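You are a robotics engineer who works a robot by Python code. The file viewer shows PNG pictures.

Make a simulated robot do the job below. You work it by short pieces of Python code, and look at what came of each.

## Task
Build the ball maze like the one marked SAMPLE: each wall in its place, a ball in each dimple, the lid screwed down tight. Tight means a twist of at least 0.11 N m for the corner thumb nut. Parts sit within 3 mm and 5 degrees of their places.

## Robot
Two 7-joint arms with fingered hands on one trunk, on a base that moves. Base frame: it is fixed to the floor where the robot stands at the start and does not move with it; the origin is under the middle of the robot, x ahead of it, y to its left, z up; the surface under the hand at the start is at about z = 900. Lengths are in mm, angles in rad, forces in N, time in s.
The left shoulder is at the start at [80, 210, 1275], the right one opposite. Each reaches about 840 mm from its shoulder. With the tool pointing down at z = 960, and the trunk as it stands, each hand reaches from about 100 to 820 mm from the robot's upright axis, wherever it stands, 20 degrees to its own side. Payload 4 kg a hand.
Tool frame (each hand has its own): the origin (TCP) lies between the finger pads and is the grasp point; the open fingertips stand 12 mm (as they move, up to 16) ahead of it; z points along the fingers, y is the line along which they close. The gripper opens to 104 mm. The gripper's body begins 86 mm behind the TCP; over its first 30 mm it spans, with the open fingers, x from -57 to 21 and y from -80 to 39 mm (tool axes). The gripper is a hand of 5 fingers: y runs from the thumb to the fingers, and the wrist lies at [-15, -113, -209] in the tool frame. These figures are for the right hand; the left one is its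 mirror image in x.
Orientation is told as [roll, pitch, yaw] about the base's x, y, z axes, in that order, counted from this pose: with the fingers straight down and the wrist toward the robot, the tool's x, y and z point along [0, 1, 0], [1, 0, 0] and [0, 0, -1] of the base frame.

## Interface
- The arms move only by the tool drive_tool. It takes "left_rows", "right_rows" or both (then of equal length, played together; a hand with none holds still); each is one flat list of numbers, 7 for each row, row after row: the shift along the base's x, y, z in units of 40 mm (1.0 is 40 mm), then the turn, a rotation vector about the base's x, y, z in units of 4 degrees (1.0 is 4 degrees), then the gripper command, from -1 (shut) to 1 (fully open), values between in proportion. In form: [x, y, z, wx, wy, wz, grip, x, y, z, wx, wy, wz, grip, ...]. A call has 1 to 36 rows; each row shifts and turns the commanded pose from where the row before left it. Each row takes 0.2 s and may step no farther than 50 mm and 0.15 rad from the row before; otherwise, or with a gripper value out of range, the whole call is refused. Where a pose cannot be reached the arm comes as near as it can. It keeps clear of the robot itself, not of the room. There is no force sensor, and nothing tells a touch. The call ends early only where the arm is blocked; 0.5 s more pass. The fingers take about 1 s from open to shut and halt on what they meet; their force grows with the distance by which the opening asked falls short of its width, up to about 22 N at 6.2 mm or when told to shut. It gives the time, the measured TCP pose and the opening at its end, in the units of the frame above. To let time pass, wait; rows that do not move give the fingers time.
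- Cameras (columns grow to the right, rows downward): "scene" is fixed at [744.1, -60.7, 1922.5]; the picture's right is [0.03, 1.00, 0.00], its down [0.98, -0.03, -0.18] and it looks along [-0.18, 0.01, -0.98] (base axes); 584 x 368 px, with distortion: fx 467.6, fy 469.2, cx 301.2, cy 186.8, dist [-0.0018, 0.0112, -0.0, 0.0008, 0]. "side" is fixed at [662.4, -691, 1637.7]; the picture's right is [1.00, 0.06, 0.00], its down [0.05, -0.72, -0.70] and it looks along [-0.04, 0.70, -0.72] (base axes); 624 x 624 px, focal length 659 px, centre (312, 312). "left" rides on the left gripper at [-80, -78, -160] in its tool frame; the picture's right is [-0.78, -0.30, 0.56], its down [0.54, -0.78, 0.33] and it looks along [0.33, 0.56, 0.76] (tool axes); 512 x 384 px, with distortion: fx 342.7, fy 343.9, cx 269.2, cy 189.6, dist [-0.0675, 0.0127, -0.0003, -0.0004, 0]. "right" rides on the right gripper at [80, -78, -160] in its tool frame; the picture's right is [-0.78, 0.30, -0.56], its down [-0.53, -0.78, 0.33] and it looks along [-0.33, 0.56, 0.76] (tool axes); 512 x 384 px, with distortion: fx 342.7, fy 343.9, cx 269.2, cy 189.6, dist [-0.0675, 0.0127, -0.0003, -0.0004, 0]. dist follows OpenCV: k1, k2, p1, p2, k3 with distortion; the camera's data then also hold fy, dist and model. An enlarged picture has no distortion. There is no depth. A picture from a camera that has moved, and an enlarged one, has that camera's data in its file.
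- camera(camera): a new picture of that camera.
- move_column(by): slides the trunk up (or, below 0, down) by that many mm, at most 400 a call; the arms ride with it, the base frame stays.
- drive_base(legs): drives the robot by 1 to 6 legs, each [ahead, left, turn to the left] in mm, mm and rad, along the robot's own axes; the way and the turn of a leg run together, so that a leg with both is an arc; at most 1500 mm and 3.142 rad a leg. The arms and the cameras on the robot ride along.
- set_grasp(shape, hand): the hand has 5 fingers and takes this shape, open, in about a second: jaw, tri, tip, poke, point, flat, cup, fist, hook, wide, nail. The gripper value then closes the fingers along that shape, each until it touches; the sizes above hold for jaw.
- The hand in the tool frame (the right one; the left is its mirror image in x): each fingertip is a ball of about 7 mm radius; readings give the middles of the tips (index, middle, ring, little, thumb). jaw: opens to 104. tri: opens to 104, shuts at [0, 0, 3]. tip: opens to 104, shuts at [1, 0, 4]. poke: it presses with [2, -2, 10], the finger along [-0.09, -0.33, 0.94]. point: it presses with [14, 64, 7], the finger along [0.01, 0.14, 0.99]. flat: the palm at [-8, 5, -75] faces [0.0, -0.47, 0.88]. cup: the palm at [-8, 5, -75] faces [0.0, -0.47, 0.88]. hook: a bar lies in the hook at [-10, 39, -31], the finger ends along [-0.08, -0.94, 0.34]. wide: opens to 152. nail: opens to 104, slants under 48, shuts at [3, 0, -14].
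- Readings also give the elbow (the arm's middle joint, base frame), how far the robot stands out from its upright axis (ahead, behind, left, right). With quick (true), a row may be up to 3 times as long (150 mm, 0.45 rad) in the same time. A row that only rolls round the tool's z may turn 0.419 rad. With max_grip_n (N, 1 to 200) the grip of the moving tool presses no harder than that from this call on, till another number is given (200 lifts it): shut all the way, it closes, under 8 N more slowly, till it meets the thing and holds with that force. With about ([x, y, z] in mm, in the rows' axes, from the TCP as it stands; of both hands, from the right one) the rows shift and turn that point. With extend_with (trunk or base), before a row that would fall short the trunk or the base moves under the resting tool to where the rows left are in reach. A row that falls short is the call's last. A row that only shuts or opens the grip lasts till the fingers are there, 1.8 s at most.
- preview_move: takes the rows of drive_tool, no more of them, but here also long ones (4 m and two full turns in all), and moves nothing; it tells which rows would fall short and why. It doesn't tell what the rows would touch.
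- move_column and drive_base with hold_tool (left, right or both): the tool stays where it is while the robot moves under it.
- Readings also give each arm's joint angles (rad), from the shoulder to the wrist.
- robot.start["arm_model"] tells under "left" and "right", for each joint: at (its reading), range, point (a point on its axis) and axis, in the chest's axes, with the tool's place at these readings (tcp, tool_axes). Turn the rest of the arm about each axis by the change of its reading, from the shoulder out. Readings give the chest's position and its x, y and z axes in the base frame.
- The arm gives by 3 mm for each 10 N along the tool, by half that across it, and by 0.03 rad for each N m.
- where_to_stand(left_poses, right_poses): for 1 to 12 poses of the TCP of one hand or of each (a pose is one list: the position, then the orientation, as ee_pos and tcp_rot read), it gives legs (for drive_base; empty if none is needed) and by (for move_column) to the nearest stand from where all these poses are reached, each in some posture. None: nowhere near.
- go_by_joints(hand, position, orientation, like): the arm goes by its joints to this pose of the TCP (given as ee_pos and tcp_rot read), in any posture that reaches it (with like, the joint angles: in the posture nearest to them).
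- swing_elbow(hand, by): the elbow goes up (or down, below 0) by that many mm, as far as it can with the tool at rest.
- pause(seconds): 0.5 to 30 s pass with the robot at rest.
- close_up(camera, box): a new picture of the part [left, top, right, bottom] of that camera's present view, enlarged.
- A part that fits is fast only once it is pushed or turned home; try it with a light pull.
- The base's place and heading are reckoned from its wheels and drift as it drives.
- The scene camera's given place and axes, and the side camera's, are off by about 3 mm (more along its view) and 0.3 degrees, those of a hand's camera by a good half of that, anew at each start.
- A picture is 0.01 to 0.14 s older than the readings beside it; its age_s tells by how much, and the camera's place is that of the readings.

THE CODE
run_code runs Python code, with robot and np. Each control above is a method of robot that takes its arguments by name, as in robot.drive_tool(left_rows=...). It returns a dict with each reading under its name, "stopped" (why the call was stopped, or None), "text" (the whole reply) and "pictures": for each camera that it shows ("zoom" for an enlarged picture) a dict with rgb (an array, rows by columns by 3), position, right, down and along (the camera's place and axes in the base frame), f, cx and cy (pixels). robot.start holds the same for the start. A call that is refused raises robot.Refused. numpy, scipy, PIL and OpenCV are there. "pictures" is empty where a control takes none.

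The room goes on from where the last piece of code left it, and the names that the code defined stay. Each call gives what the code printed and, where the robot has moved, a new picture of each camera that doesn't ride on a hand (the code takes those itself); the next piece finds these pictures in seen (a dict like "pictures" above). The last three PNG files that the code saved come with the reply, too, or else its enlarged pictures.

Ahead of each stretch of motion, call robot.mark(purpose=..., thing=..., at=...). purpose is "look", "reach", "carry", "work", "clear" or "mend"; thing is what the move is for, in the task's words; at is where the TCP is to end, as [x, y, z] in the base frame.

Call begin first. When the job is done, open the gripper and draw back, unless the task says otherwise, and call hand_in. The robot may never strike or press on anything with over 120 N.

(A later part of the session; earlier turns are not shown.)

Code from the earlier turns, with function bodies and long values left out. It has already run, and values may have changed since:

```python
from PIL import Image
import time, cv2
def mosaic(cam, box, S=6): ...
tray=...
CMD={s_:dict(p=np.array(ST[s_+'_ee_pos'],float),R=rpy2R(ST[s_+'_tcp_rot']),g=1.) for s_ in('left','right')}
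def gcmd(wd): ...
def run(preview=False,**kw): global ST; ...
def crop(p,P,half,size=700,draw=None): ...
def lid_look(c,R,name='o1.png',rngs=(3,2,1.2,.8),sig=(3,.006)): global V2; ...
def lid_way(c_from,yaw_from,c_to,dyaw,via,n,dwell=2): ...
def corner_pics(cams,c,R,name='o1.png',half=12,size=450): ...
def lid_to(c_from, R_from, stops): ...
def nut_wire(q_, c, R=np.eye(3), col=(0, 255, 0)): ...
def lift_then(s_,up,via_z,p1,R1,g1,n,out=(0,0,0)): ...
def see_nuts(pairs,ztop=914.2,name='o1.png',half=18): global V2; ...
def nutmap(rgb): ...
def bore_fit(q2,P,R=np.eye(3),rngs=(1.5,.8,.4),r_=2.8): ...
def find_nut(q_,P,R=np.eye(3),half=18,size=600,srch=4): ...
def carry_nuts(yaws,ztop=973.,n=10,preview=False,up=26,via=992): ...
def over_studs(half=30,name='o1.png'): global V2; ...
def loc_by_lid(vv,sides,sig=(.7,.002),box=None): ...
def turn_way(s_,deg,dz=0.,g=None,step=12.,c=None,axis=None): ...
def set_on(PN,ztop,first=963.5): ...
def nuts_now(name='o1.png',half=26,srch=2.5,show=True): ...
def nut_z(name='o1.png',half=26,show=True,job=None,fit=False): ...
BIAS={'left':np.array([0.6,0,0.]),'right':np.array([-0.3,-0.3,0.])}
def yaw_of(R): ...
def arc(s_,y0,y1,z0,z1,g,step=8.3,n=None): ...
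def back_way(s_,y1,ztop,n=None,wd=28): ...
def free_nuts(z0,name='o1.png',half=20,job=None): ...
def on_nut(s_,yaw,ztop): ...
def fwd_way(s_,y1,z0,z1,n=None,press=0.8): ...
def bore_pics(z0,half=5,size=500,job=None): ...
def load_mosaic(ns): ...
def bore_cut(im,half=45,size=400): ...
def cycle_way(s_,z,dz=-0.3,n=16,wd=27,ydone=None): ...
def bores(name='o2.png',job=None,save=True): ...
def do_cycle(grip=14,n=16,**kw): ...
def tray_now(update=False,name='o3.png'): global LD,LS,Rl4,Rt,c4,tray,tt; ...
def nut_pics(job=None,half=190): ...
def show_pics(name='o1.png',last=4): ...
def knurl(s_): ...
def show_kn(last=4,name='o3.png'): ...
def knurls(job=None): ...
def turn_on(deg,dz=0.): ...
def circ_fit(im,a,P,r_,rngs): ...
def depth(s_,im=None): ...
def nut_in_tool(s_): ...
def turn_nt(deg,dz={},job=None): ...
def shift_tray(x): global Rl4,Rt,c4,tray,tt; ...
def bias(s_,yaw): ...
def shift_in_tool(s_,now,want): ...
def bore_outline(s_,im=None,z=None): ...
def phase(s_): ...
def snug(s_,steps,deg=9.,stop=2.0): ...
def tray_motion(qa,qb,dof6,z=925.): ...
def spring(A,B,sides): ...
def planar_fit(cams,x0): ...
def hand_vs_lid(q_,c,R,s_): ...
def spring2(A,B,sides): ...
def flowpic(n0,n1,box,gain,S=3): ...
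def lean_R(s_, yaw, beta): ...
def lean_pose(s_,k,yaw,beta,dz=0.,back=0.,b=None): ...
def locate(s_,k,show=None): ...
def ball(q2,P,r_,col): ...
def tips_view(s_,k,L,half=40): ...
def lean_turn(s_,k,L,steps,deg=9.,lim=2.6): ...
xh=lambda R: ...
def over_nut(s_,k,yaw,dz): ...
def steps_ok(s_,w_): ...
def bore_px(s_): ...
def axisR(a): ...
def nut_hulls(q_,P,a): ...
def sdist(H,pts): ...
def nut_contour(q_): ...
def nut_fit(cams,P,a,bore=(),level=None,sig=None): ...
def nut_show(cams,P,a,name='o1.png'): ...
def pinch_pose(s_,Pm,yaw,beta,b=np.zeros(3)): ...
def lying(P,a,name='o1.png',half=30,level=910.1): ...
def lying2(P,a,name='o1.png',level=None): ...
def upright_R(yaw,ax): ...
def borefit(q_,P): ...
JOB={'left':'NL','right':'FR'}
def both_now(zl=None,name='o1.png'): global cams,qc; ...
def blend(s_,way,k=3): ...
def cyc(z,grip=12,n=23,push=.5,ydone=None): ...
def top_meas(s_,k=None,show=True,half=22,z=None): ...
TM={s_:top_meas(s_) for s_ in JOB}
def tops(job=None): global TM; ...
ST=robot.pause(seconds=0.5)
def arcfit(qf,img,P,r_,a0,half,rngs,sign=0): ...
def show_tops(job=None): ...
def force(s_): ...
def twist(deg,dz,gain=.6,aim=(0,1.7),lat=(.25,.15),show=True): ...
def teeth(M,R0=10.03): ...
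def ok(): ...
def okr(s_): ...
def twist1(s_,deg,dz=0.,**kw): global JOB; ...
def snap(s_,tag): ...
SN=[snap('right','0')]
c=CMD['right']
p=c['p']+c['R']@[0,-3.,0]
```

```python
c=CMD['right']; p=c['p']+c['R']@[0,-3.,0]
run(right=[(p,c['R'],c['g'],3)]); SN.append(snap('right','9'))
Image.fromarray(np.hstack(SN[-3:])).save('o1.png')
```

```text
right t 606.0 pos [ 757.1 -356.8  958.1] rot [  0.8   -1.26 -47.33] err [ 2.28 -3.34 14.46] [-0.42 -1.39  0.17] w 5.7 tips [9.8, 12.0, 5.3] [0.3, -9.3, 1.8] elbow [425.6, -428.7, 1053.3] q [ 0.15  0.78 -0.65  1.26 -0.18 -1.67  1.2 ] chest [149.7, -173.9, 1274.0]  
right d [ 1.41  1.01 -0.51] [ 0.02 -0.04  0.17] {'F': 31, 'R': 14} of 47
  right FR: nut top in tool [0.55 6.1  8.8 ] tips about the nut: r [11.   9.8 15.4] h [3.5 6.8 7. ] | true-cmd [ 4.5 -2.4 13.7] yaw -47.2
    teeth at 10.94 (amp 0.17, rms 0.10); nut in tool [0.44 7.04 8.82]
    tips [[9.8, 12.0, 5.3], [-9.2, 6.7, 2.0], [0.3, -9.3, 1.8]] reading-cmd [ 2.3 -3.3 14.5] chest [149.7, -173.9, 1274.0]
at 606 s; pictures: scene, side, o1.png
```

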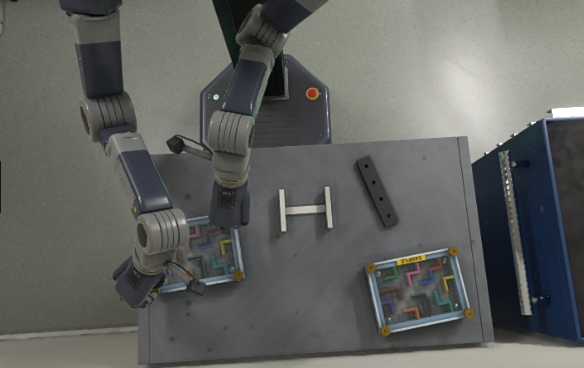

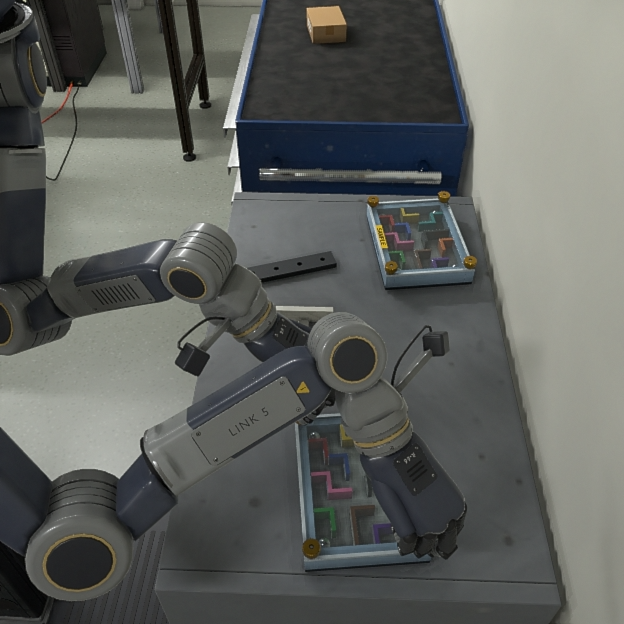

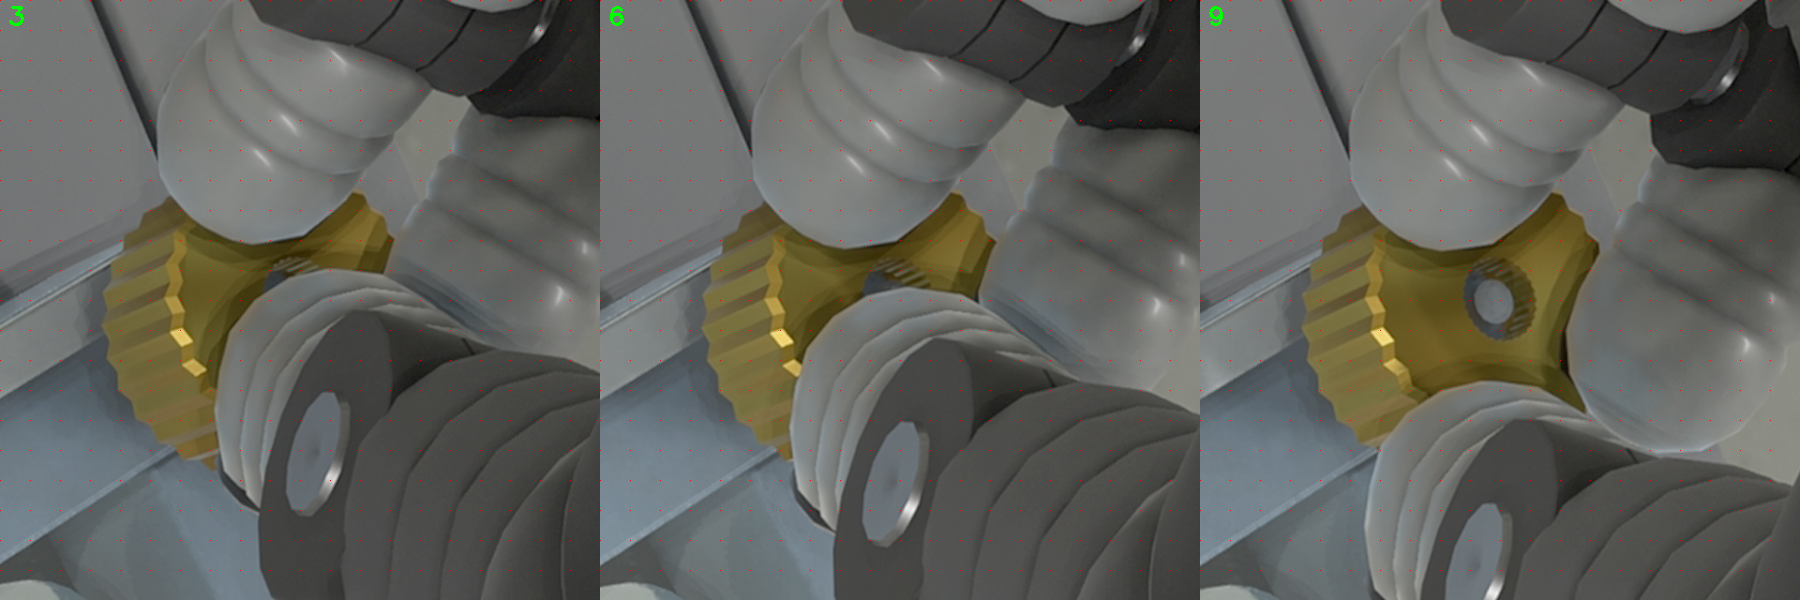

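```python
c=CMD['right']; p=c['p']+c['R']@[0,-3.5,0]
run(right=[(p,c['R'],c['g'],3)]); SN.append(snap('right','12.5'))
Image.fromarray(np.hstack(SN[-3:])).save('o1.png')
```

```text
right t 607.2 pos [ 757.7 -356.4  957.8] rot [  0.92  -1.32 -47.38] err [ 5.24 -5.52 14.16] [-0.38 -1.51  0.12] w 2.6 tips [10.0, 13.6, 4.6] [0.4, -9.4, 3.2] elbow [426.5, -422.6, 1052.6] q [ 0.15  0.78 -0.65  1.27 -0.18 -1.68  1.2 ] chest [151.4, -173.1, 1276.0]  
right d [ 1.16  0.7  -0.37] [ 0.01 -0.02  0.17] {'F': 29, 'R': 15} of 46
  right FR: nut top in tool [0.8  7.01 9.06] tips about the nut: r [11.3  9.9 16.4] h [4.5 6.6 5.9] | true-cmd [ 6.1 -4.4 13.9] yaw -47.2
    teeth at 9.27 (amp 0.16, rms 0.11); nut in tool [0.56 8.02 9.08]
    tips [[10.0, 13.6, 4.6], [-9.0, 8.2, 2.5], [0.4, -9.4, 3.2]] reading-cmd [ 5.2 -5.5 14.2] chest [151.4, -173.1, 1276.0]
at 607 s; pictures: scene, side, o1.png
```

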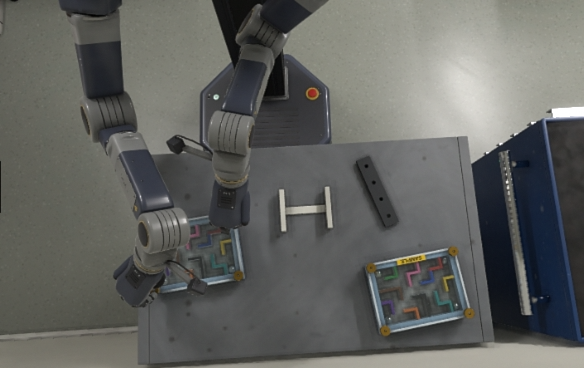

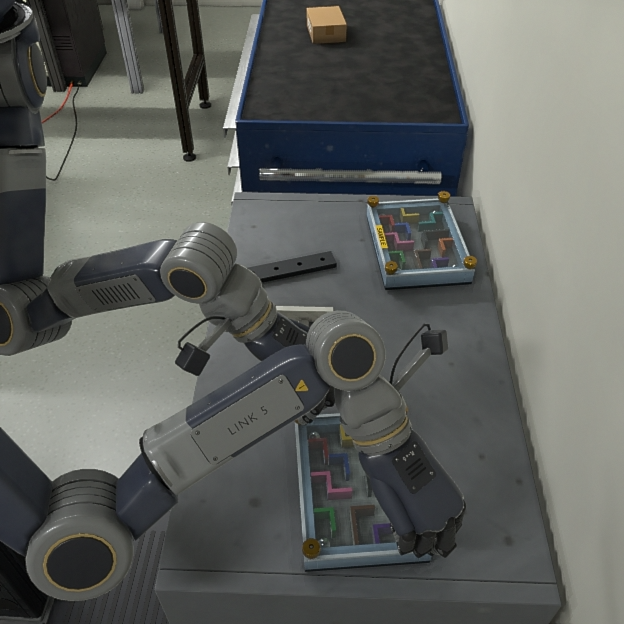

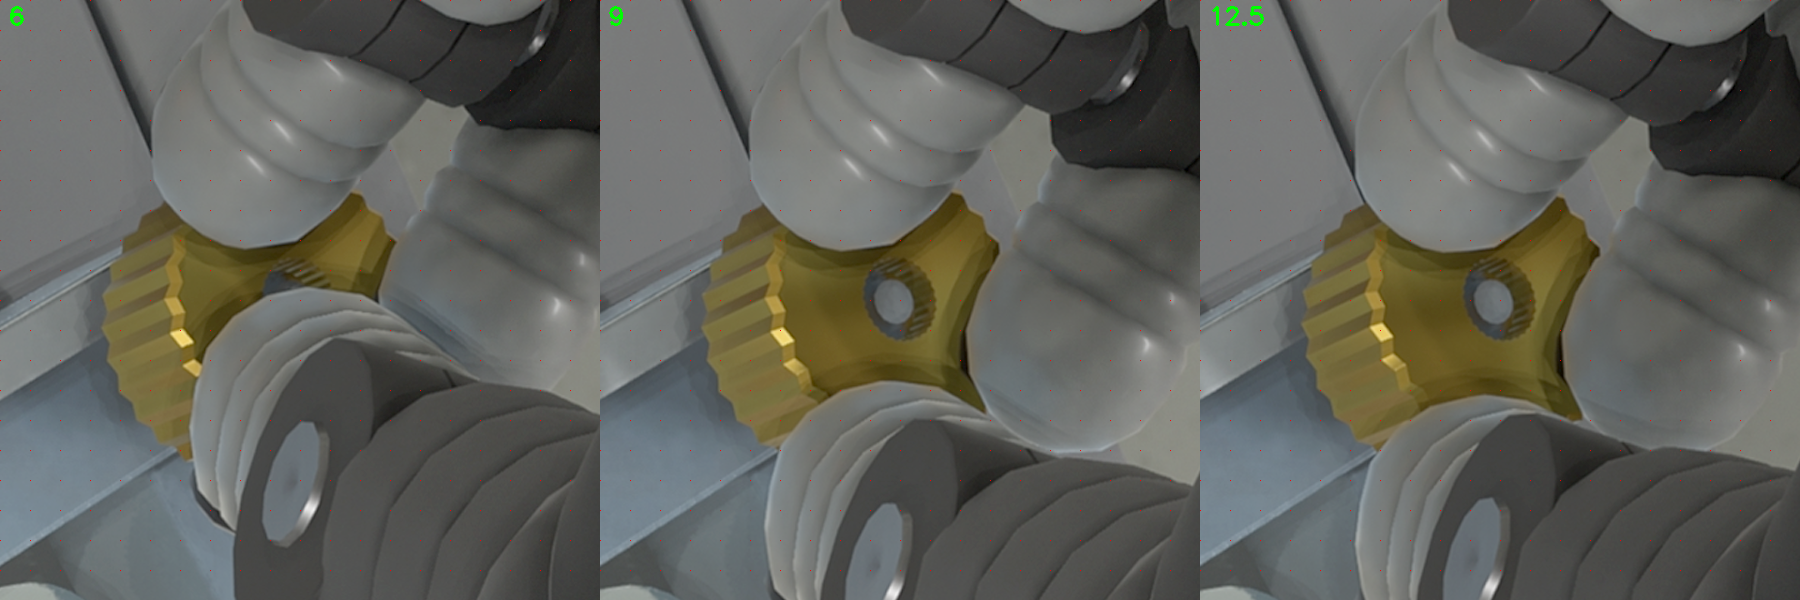

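```python
A_,B_=SN[-2],SN[-1]
f=lambda im:cv2.resize(im[170:470,90:410],(960,900),interpolation=cv2.INTER_CUBIC)
ga,gb=[cv2.cvtColor(f(x),cv2.COLOR_RGB2GRAY) for x in(A_,B_)]
Image.fromarray(np.hstack([f(B_),np.dstack([ga,gb,gb])])).save('o1.png')
phase('right')
```

```text
right: nut at 10.48, hand yaw -47.4, nut in hand 6.44, tips [[10.0, 13.6], [-9.0, 8.2], [0.4, -9.4]] ; right tip depth 0.748 (aside -0.01; dr -0.07 -0.10)
at 607 s; pictures: o1.png
```

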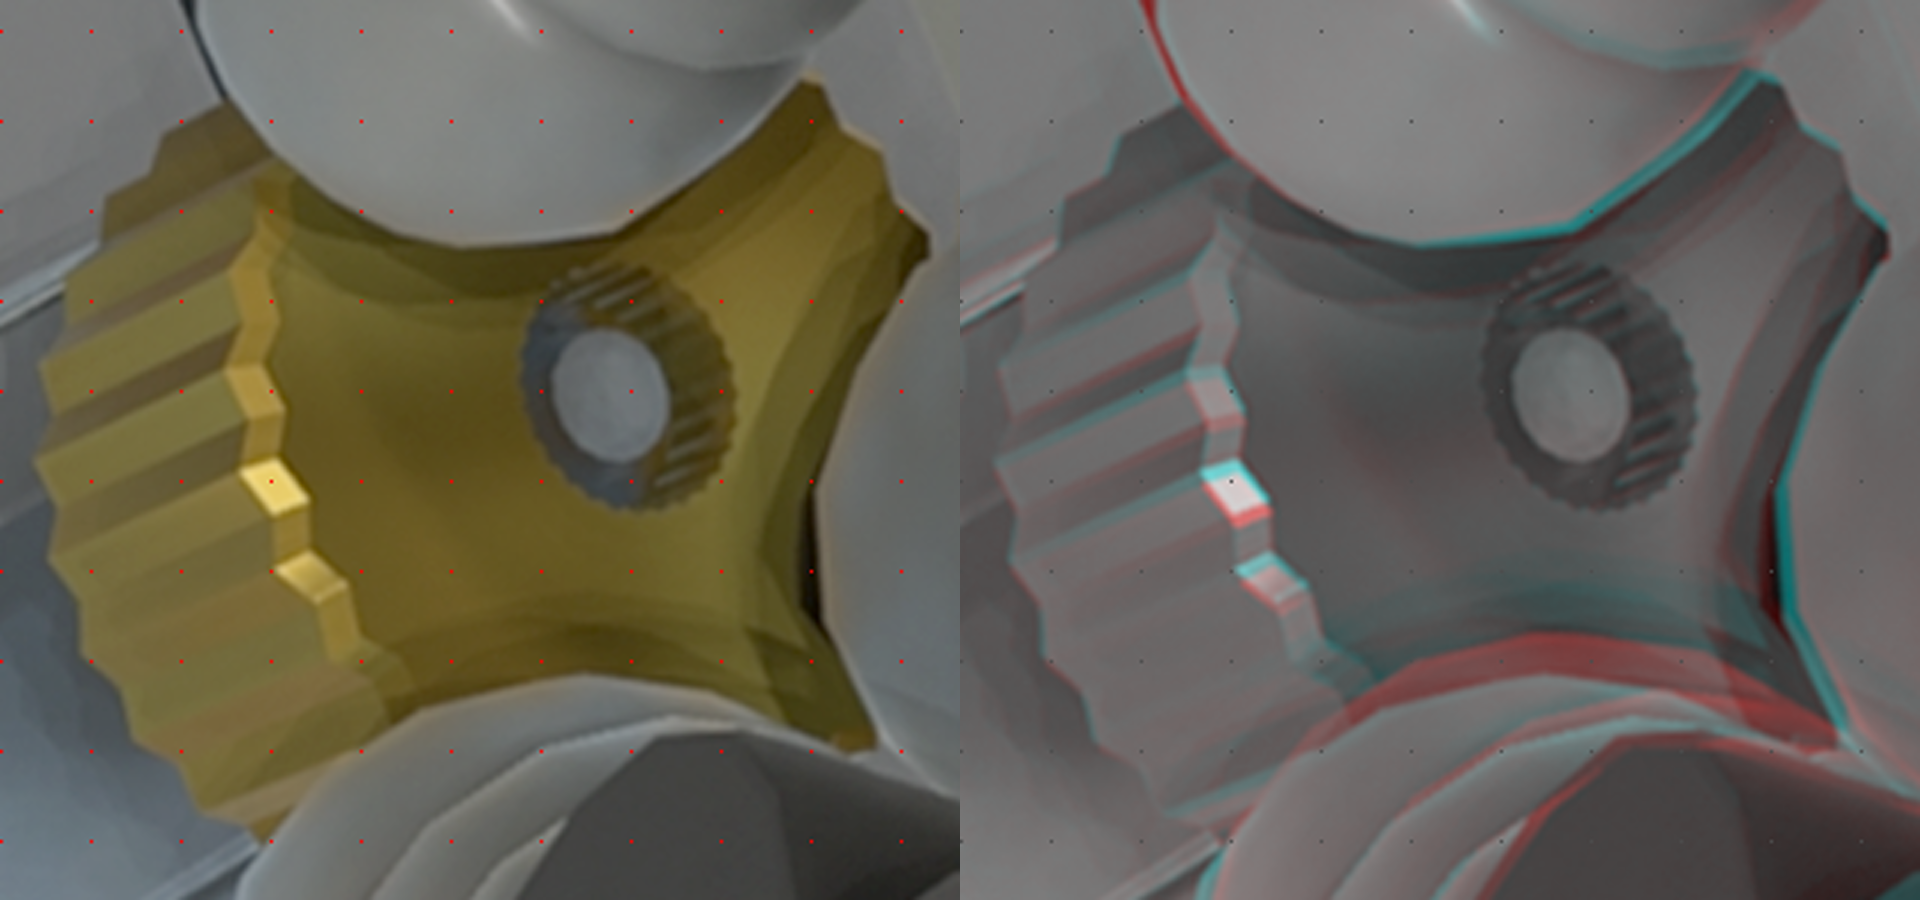

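```python
AIM={'left':np.array([-0.3,1.,-2.]),'right':np.array([0.8,1.,-2.])}; BIAS['left']=np.array([2.2,-0.5,4.0]); BIAS['right']=np.array([-0.2,-1.7,2.4])
ways={}; g=gcmd(30); n=14
for s_ in JOB:
    c=CMD[s_]; y0=yaw_of(c['R']); back=c['R']@[0,9.,0] if s_=='right' else np.zeros(3); up=13. if s_=='right' else 7.
    w=[(c['p']+back*.8+[0,0,up*.45],c['R'],c['g'],1),(c['p']+back+[0,0,up],c['R'],c['g'],1),(c['p']+back+[0,0,up+5],c['R'],c['g'],1)]
    off=w[-1][0]-on_nut(s_,y0,964.)[0]
    for i in range(1,n+1):
        p,R=on_nut(s_,y0+(68-y0)*i/n,964.); w.append((p+off*max(0,1-i/6),R,c['g']+(g-c['g'])*min(1,i/4),1))
    ways[s_]=w; print(np.array([x[0] for x in w[:5]]).round(1).tolist())
robot.mark(purpose='reach',thing='thumb nuts',at=w[-1][0].round(1).tolist()); run(**ways)
tray_now(update=True); tray_now(update=True); print(tray,np.degrees(tray[2]))
LP=[]; LL={s_:locate(s_,JOB[s_],show=2) for s_ in JOB}
```

```text
[[611.6, -205.4, 952.4], [611.6, -205.4, 956.2], [611.6, -205.4, 961.2], [611.4, -205.2, 960.9], [611.3, -204.9, 960.5]]
[[757.3, -356.2, 949.5], [758.5, -357.5, 956.6], [758.5, -357.5, 961.6], [759.3, -357.8, 961.4], [760.0, -358.1, 961.2]]
left t 611.1 pos [ 612.8 -204.1  962.3] rot [ 0.11 -0.06 67.72] err [1.71 0.64 3.25] [ 0.05  0.04 -0.28] w 28.6 tips [-8.8, 22.3, 3.5] [0.0, -23.2, 2.6] elbow [282.3, -200.4, 1095.5] q [-1.28  0.97  0.95  1.15 -1.42 -1.76  1.46] chest [152.6, -174.7, 1273.9]  
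right t 611.1 pos [ 763.2 -361.3  963.9] rot [ 0.46 -0.23 67.95] err [-1.49 -1.79  3.49] [ 0.34  0.3  -0.05] w 29.0 tips [8.7, 21.6, 4.2] [0.0, -23.2, 2.7] elbow [443.4, -499.5, 1097.3] q [ 0.45  1.   -0.66  0.91  1.14 -1.47 -1.09] chest [152.6, -174.7, 1273.9]  
tray moved [-1.06 -0.86] -0.65 deg [147, 110] [152, 116]
tray moved [-0.  0.] 0.00 deg [147, 110] [152, 115]
[ 689.95 -282.96    0.13  912.16] 7.370240153431061
left d [ 0.02 -0.23  0.75] [ 0.02 -0.04  0.03] {'F': 17, 'N': 31, 'L': 37} of 85
  NL: nut angle on tray 5.93 depth 0.928 | nut from pinch middle: across 0.56 along 0.31 up -15.35 | yaw 67.7 | tips [[-8.8, 22.3, 3.5], [9.1, 22.2, 4.6], [0.0, -23.2, 2.6]]
right d [ 0.6   1.53 -1.32] [-0.07 -0.04  0.12] {'F': 51, 'L': 21, 'R': 37} of 111
  FR: nut angle on tray 3.82 depth 0.868 | nut from pinch middle: across -1.67 along 0.73 up -14.42 | yaw 68.1 | tips [[8.7, 21.6, 4.2], [-8.8, 21.6, 3.8], [0.0, -23.2, 2.7]]
at 611 s; pictures: scene, side, o3.png, o2.png
```

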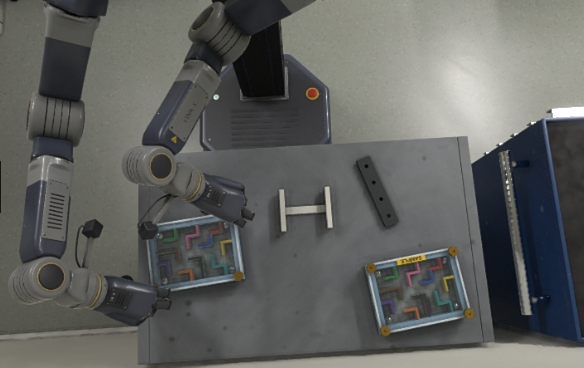

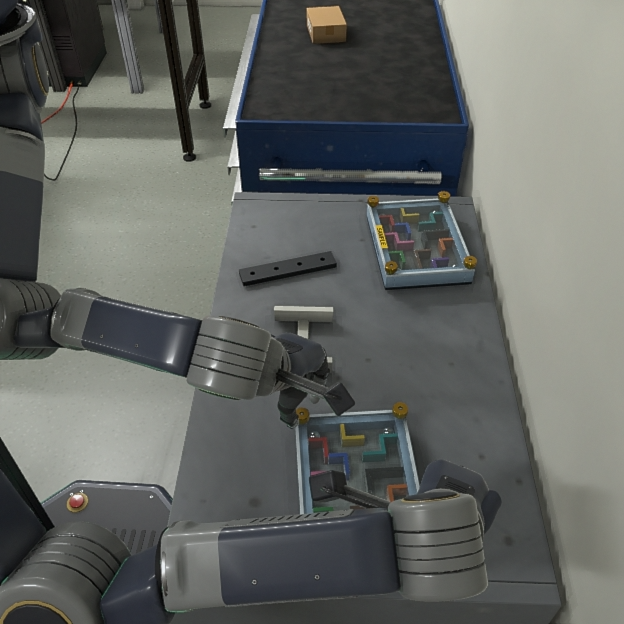

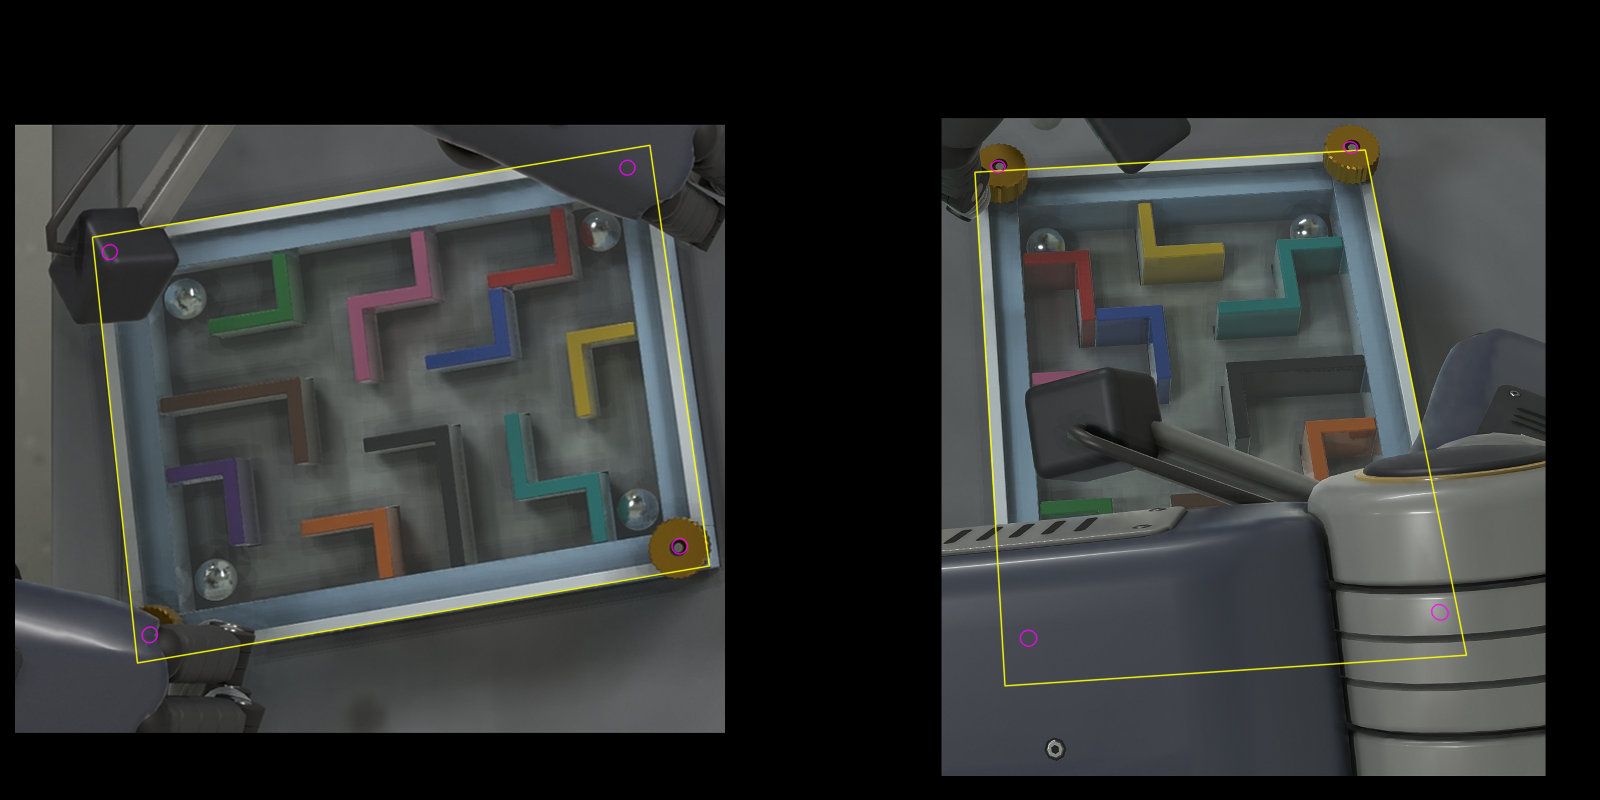

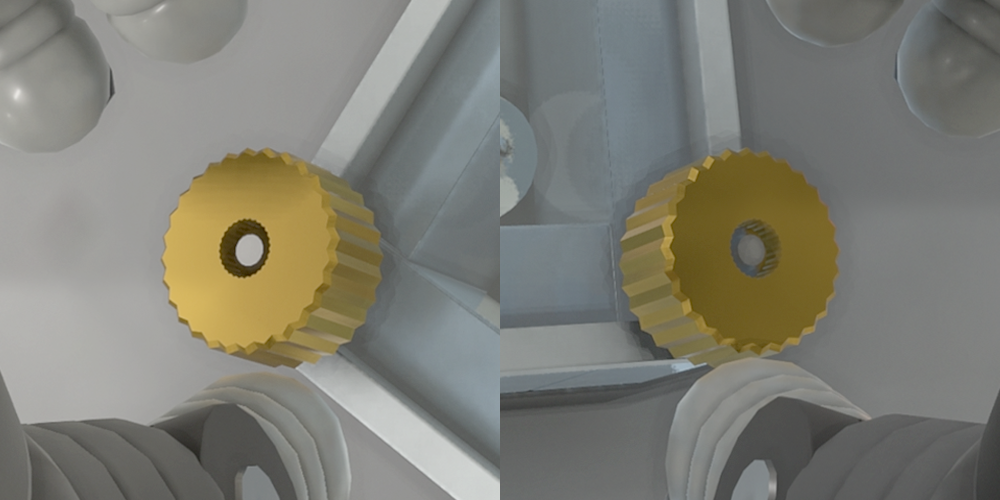

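```python
ways={}; g=gcmd(26)
for s_,r in(('left',np.array([-.3,.56,14.5])),('right',np.array([1.2,-1.3,14.3]))):
    c=CMD[s_]; p=c['p']+c['R']@(r-AIM[s_]); ways[s_]=[(np.r_[p[:2],c['p'][2]-4],c['R'],c['g'],1),(p,c['R'],g,2),(p,c['R'],g,1)]
robot.mark(purpose='reach',thing='thumb nuts',at=p.round(1).tolist()); run(**ways)
LP=[]; LL={s_:locate(s_,JOB[s_],show=2) for s_ in JOB}
for s_ in JOB: nut_in_tool(s_)
```

```text
left t 612.7 pos [ 612.4 -206.2  944.6] rot [ 0.34 -0.11 67.61] err [ 1.48 -1.07  2.05] [ 0.19  0.23 -0.4 ] w 26.0 tips [-9.6, 19.5, 4.2] [0.1, -20.8, 2.8] elbow [282.6, -193.8, 1091.8] q [-1.28  0.95  0.96  1.13 -1.4  -1.73  1.49] chest [152.4, -174.7, 1273.9]  
right t 612.7 pos [ 761.2 -362.5  946.8] rot [ 0.46  0.   67.72] err [-2.25 -1.02  2.69] [ 0.13  0.38 -0.28] w 26.0 tips [9.3, 20.0, 4.5] [-0.1, -21.0, 3.0] elbow [437.8, -500.6, 1093.1] q [ 0.45  0.98 -0.66  0.89  1.13 -1.45 -1.12] chest [152.4, -174.7, 1273.9]  
left d [0.57 0.5  1.16] [ 0.02 -0.03  0.01] {'F': 17, 'N': 25, 'L': 32} of 77
  NL: nut angle on tray 5.94 depth 0.908 | nut from pinch middle: across 1.40 along -0.38 up 1.57 | yaw 67.6 | tips [[-9.6, 19.5, 4.2], [9.1, 20.6, 4.2], [0.1, -20.8, 2.8]]
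right d [ 0.9   2.17 -1.07] [-0.07 -0.05  0.17] {'F': 45, 'L': 10, 'R': 37} of 96
  FR: nut angle on tray 2.86 depth 0.662 | nut from pinch middle: across 0.58 along -0.36 up 1.66 | yaw 67.9 | tips [[9.3, 20.0, 4.5], [-8.5, 19.3, 4.2], [-0.1, -21.0, 3.0]]
left nut in tool [-1.42  0.77 -3.64]
right nut in tool [-0.21  1.07 -1.5 ]
at 613 s; pictures: scene, side, o2.png
```

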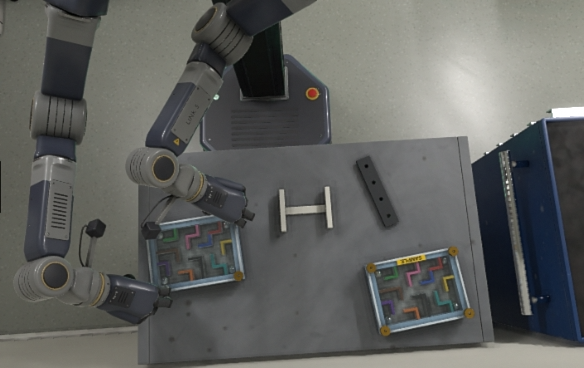

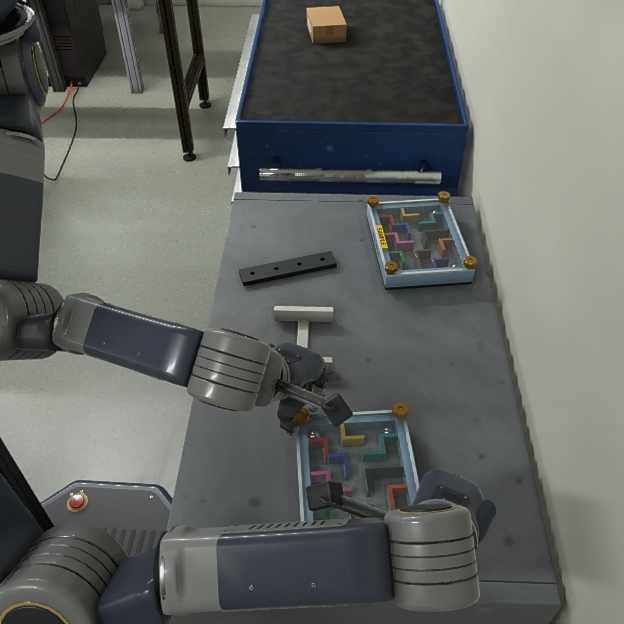

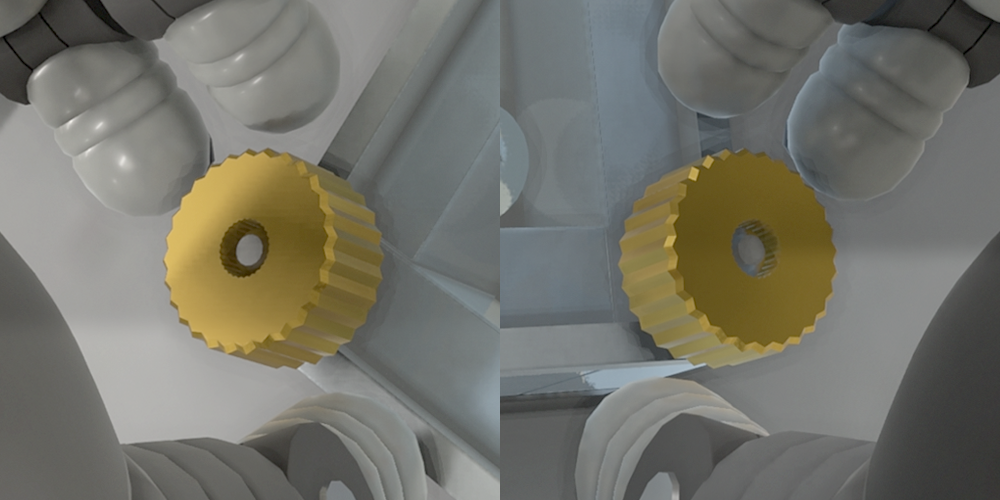

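```python
robot.mark(purpose='work',thing='thumb nuts',at=CMD['left']['p'].round(1).tolist())
run(**{s_:[(CMD[s_]['p'],CMD[s_]['R'],-1,1)] for s_ in JOB},max_grip_n=200)
LP=[]; LL={s_:locate(s_,JOB[s_],show=2) for s_ in JOB}
for s_ in JOB: phase(s_)
```

```text
left t 614.2 pos [ 610.6 -205.9  946.9] rot [ 0.34 -0.23 67.67] err [-0.32 -0.77  4.35] [ 0.29  0.19 -0.34] w 6.7 tips [-9.4, 13.9, 5.4] [1.8, -6.0, 1.0] elbow [281.4, -192.3, 1091.8] q [-1.28  0.95  0.96  1.13 -1.4  -1.74  1.49] chest [150.5, -173.7, 1275.1]  
right t 614.2 pos [ 761.3 -364.7  948.2] rot [ 0.46 -0.11 67.72] err [-2.15 -3.22  4.09] [ 0.23  0.34 -0.28] w 10.9 tips [7.7, 9.6, 4.2] [1.5, -10.7, 1.8] elbow [437.8, -500.6, 1093.1] q [ 0.45  0.98 -0.66  0.89  1.13 -1.44 -1.12] chest [150.5, -173.7, 1275.1]  
left d [-1.7  -0.64  0.86] [ 0.01 -0.11  0.27] {'F': 16, 'N': 29, 'L': 37} of 83
Traceback (most recent call last):
  File "code312", line 3, in <module>
    LP=[]; LL={s_:locate(s_,JOB[s_],show=2) for s_ in JOB}
                  ~~~~~~^^^^^^^^^^^^^^^^^^^
  File "code239", line 5, in locate
    m=cv2.morphologyEx(m,cv2.MORPH_OPEN,cv2.getStructuringElement(cv2.MORPH_ELLIPSE,(15,15))); n,lab,st,ce=cv2.connectedComponentsWithStats(m); u=ce[1+st[1:,4].argmax()]
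                                                                                                                                                       ~~~~~~~~~~~~~~~^^
ValueError: attempt to get argmax of an empty sequence
at 614 s; pictures: scene, side, 4654_zoom.png, 4655_zoom.png, 4656_zoom.png
```

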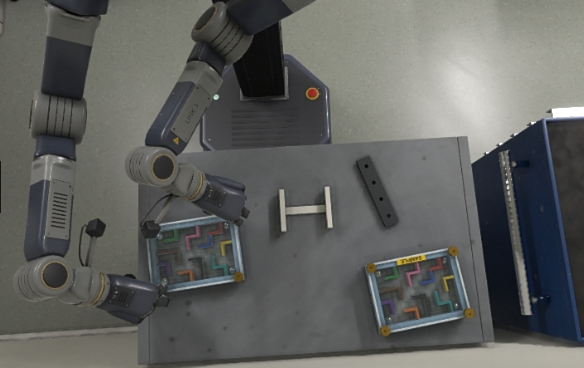

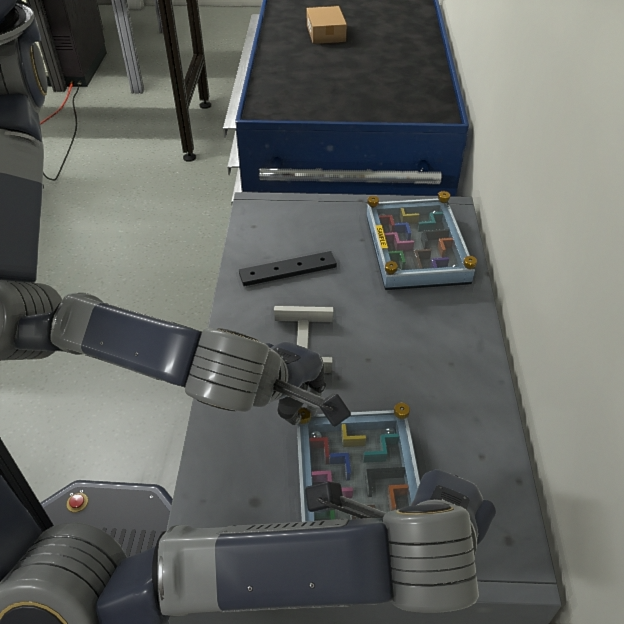

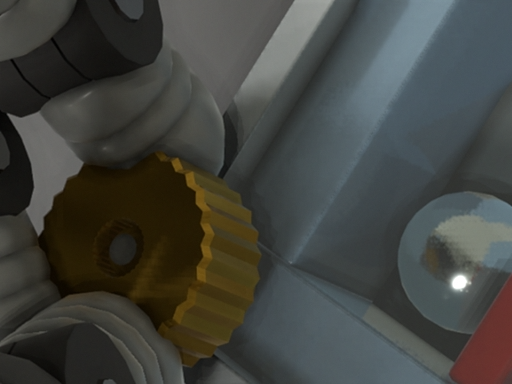

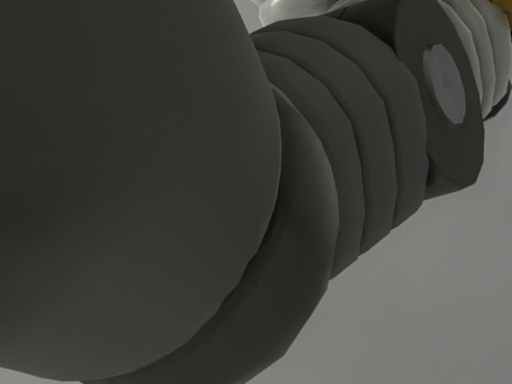

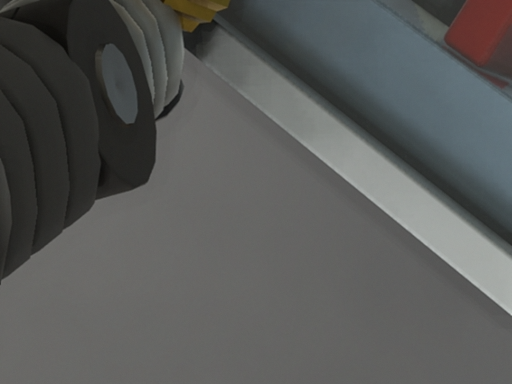

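```python
print(ST['left_fingertips'],ST['right_fingertips'])
ims=[]
for s_ in JOB:
    m=mosaic(s_,[200,170,380,340] if s_=='left' else [160,170,340,340],5); ims.append(cv2.resize((255*(m['rgb']/255.)**.65).astype(np.uint8),(900,850)))
Image.fromarray(np.hstack(ims)).save('o1.png')
```

```text
[[-9.4, 13.9, 5.4], [9.2, 0.2, -1.0], [24.7, -6.8, -59.6], [35.5, -6.9, -66.0], [1.8, -6.0, 1.0]] [[7.7, 9.6, 4.2], [-10.1, 11.1, 3.4], [-24.5, -6.3, -61.1], [-36.4, -7.0, -67.0], [1.5, -10.7, 1.8]]
at 614 s; pictures: o1.png
```

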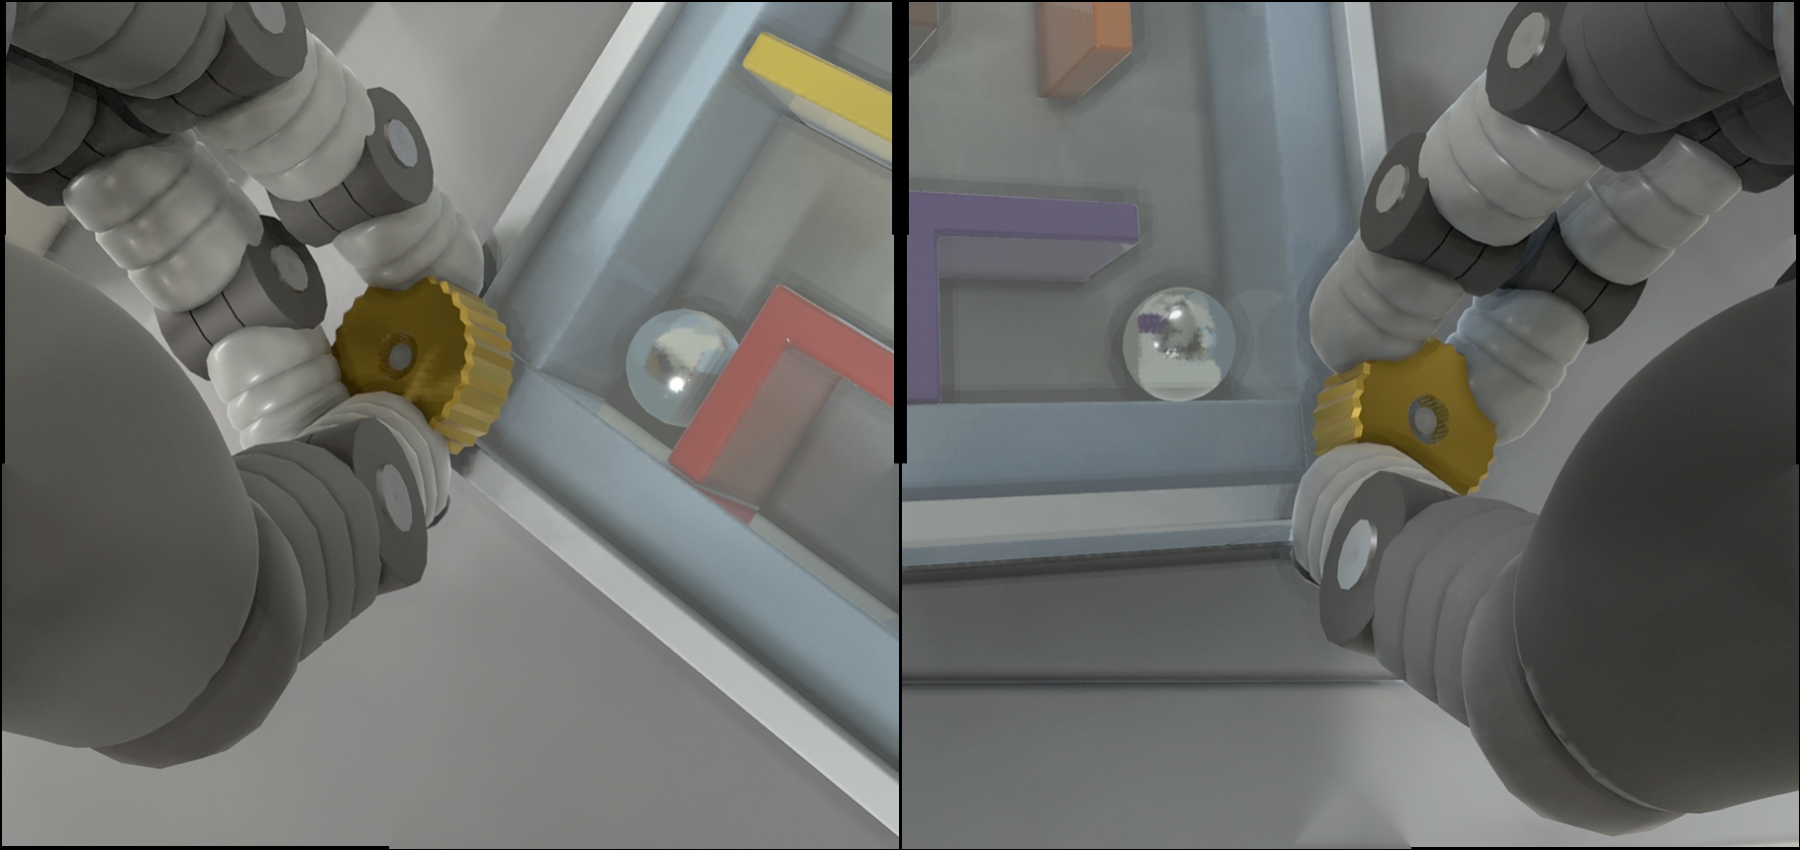

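```python
robot.mark(purpose='mend',thing='thumb nuts',at=CMD['left']['p'].round(1).tolist())
run(**{s_:[(CMD[s_]['p'],CMD[s_]['R'],gcmd(32),1)] for s_ in JOB},max_grip_n=12)
tray_now(update=True); tray_now(update=True); print(tray,np.degrees(tray[2]))
for s_ in JOB: TM[s_]=top_meas(s_); teeth(TM[s_])
show_tops()
```

```text
left t 615.7 pos [ 610.9 -206.9  946.5] rot [ 0.23 -0.11 67.61] err [-0.02 -1.77  3.95] [ 0.15  0.13 -0.4 ] w 31.4 tips [-9.3, 23.2, 4.4] [0.6, -23.8, 2.7] elbow [281.5, -192.1, 1089.4] q [-1.28  0.95  0.96  1.13 -1.4  -1.73  1.49] chest [152.0, -173.9, 1275.5]  
right t 615.7 pos [ 761.6 -363.2  946.7] rot [ 0.52 -0.11 67.9 ] err [-1.85 -1.72  2.59] [ 0.25  0.39 -0.11] w 32.2 tips [7.6, 23.4, 3.6] [0.6, -24.1, 3.0] elbow [437.8, -500.6, 1093.1] q [ 0.46  0.98 -0.66  0.89  1.13 -1.45 -1.12] chest [152.0, -173.9, 1275.5]  
tray moved [-0.93 -0.24] -0.83 deg [70, 54] [74, 62]
tray moved [0.01 0.  ] 0.00 deg [70, 54] [75, 63]
[ 689.04 -283.19    0.11  912.16] 6.538069968682525
left d [1.2  0.75 0.31] [-0.01  0.   -0.  ] {'F': 11, 'N': 2, 'L': 31} of 46
  left NL: nut top in tool [-0.54  2.42 -2.23] tips about the nut: r [22.5 23.  26.2] h [-6.6 -6.6 -4.9] | true-cmd [ 1.7 -0.5  4.1] yaw 67.6
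    teeth at 11.58 (amp 0.17, rms 0.09); nut in tool [-4.03  4.02 -2.24]
right d [0.35 0.37 0.28] [-0.04 -0.01  0.05] {'F': 26, 'R': 25} of 59
  right FR: nut top in tool [ 1.98 -1.29 -1.24] tips about the nut: r [25.3 26.8 22.9] h [-4.8 -4.6 -4.2] | true-cmd [-1.  -1.   3.3] yaw 67.9
    teeth at 10.16 (amp 0.17, rms 0.08); nut in tool [-1.98  0.53 -1.27]
at 616 s; pictures: scene, side, o3.png, o1.png
```

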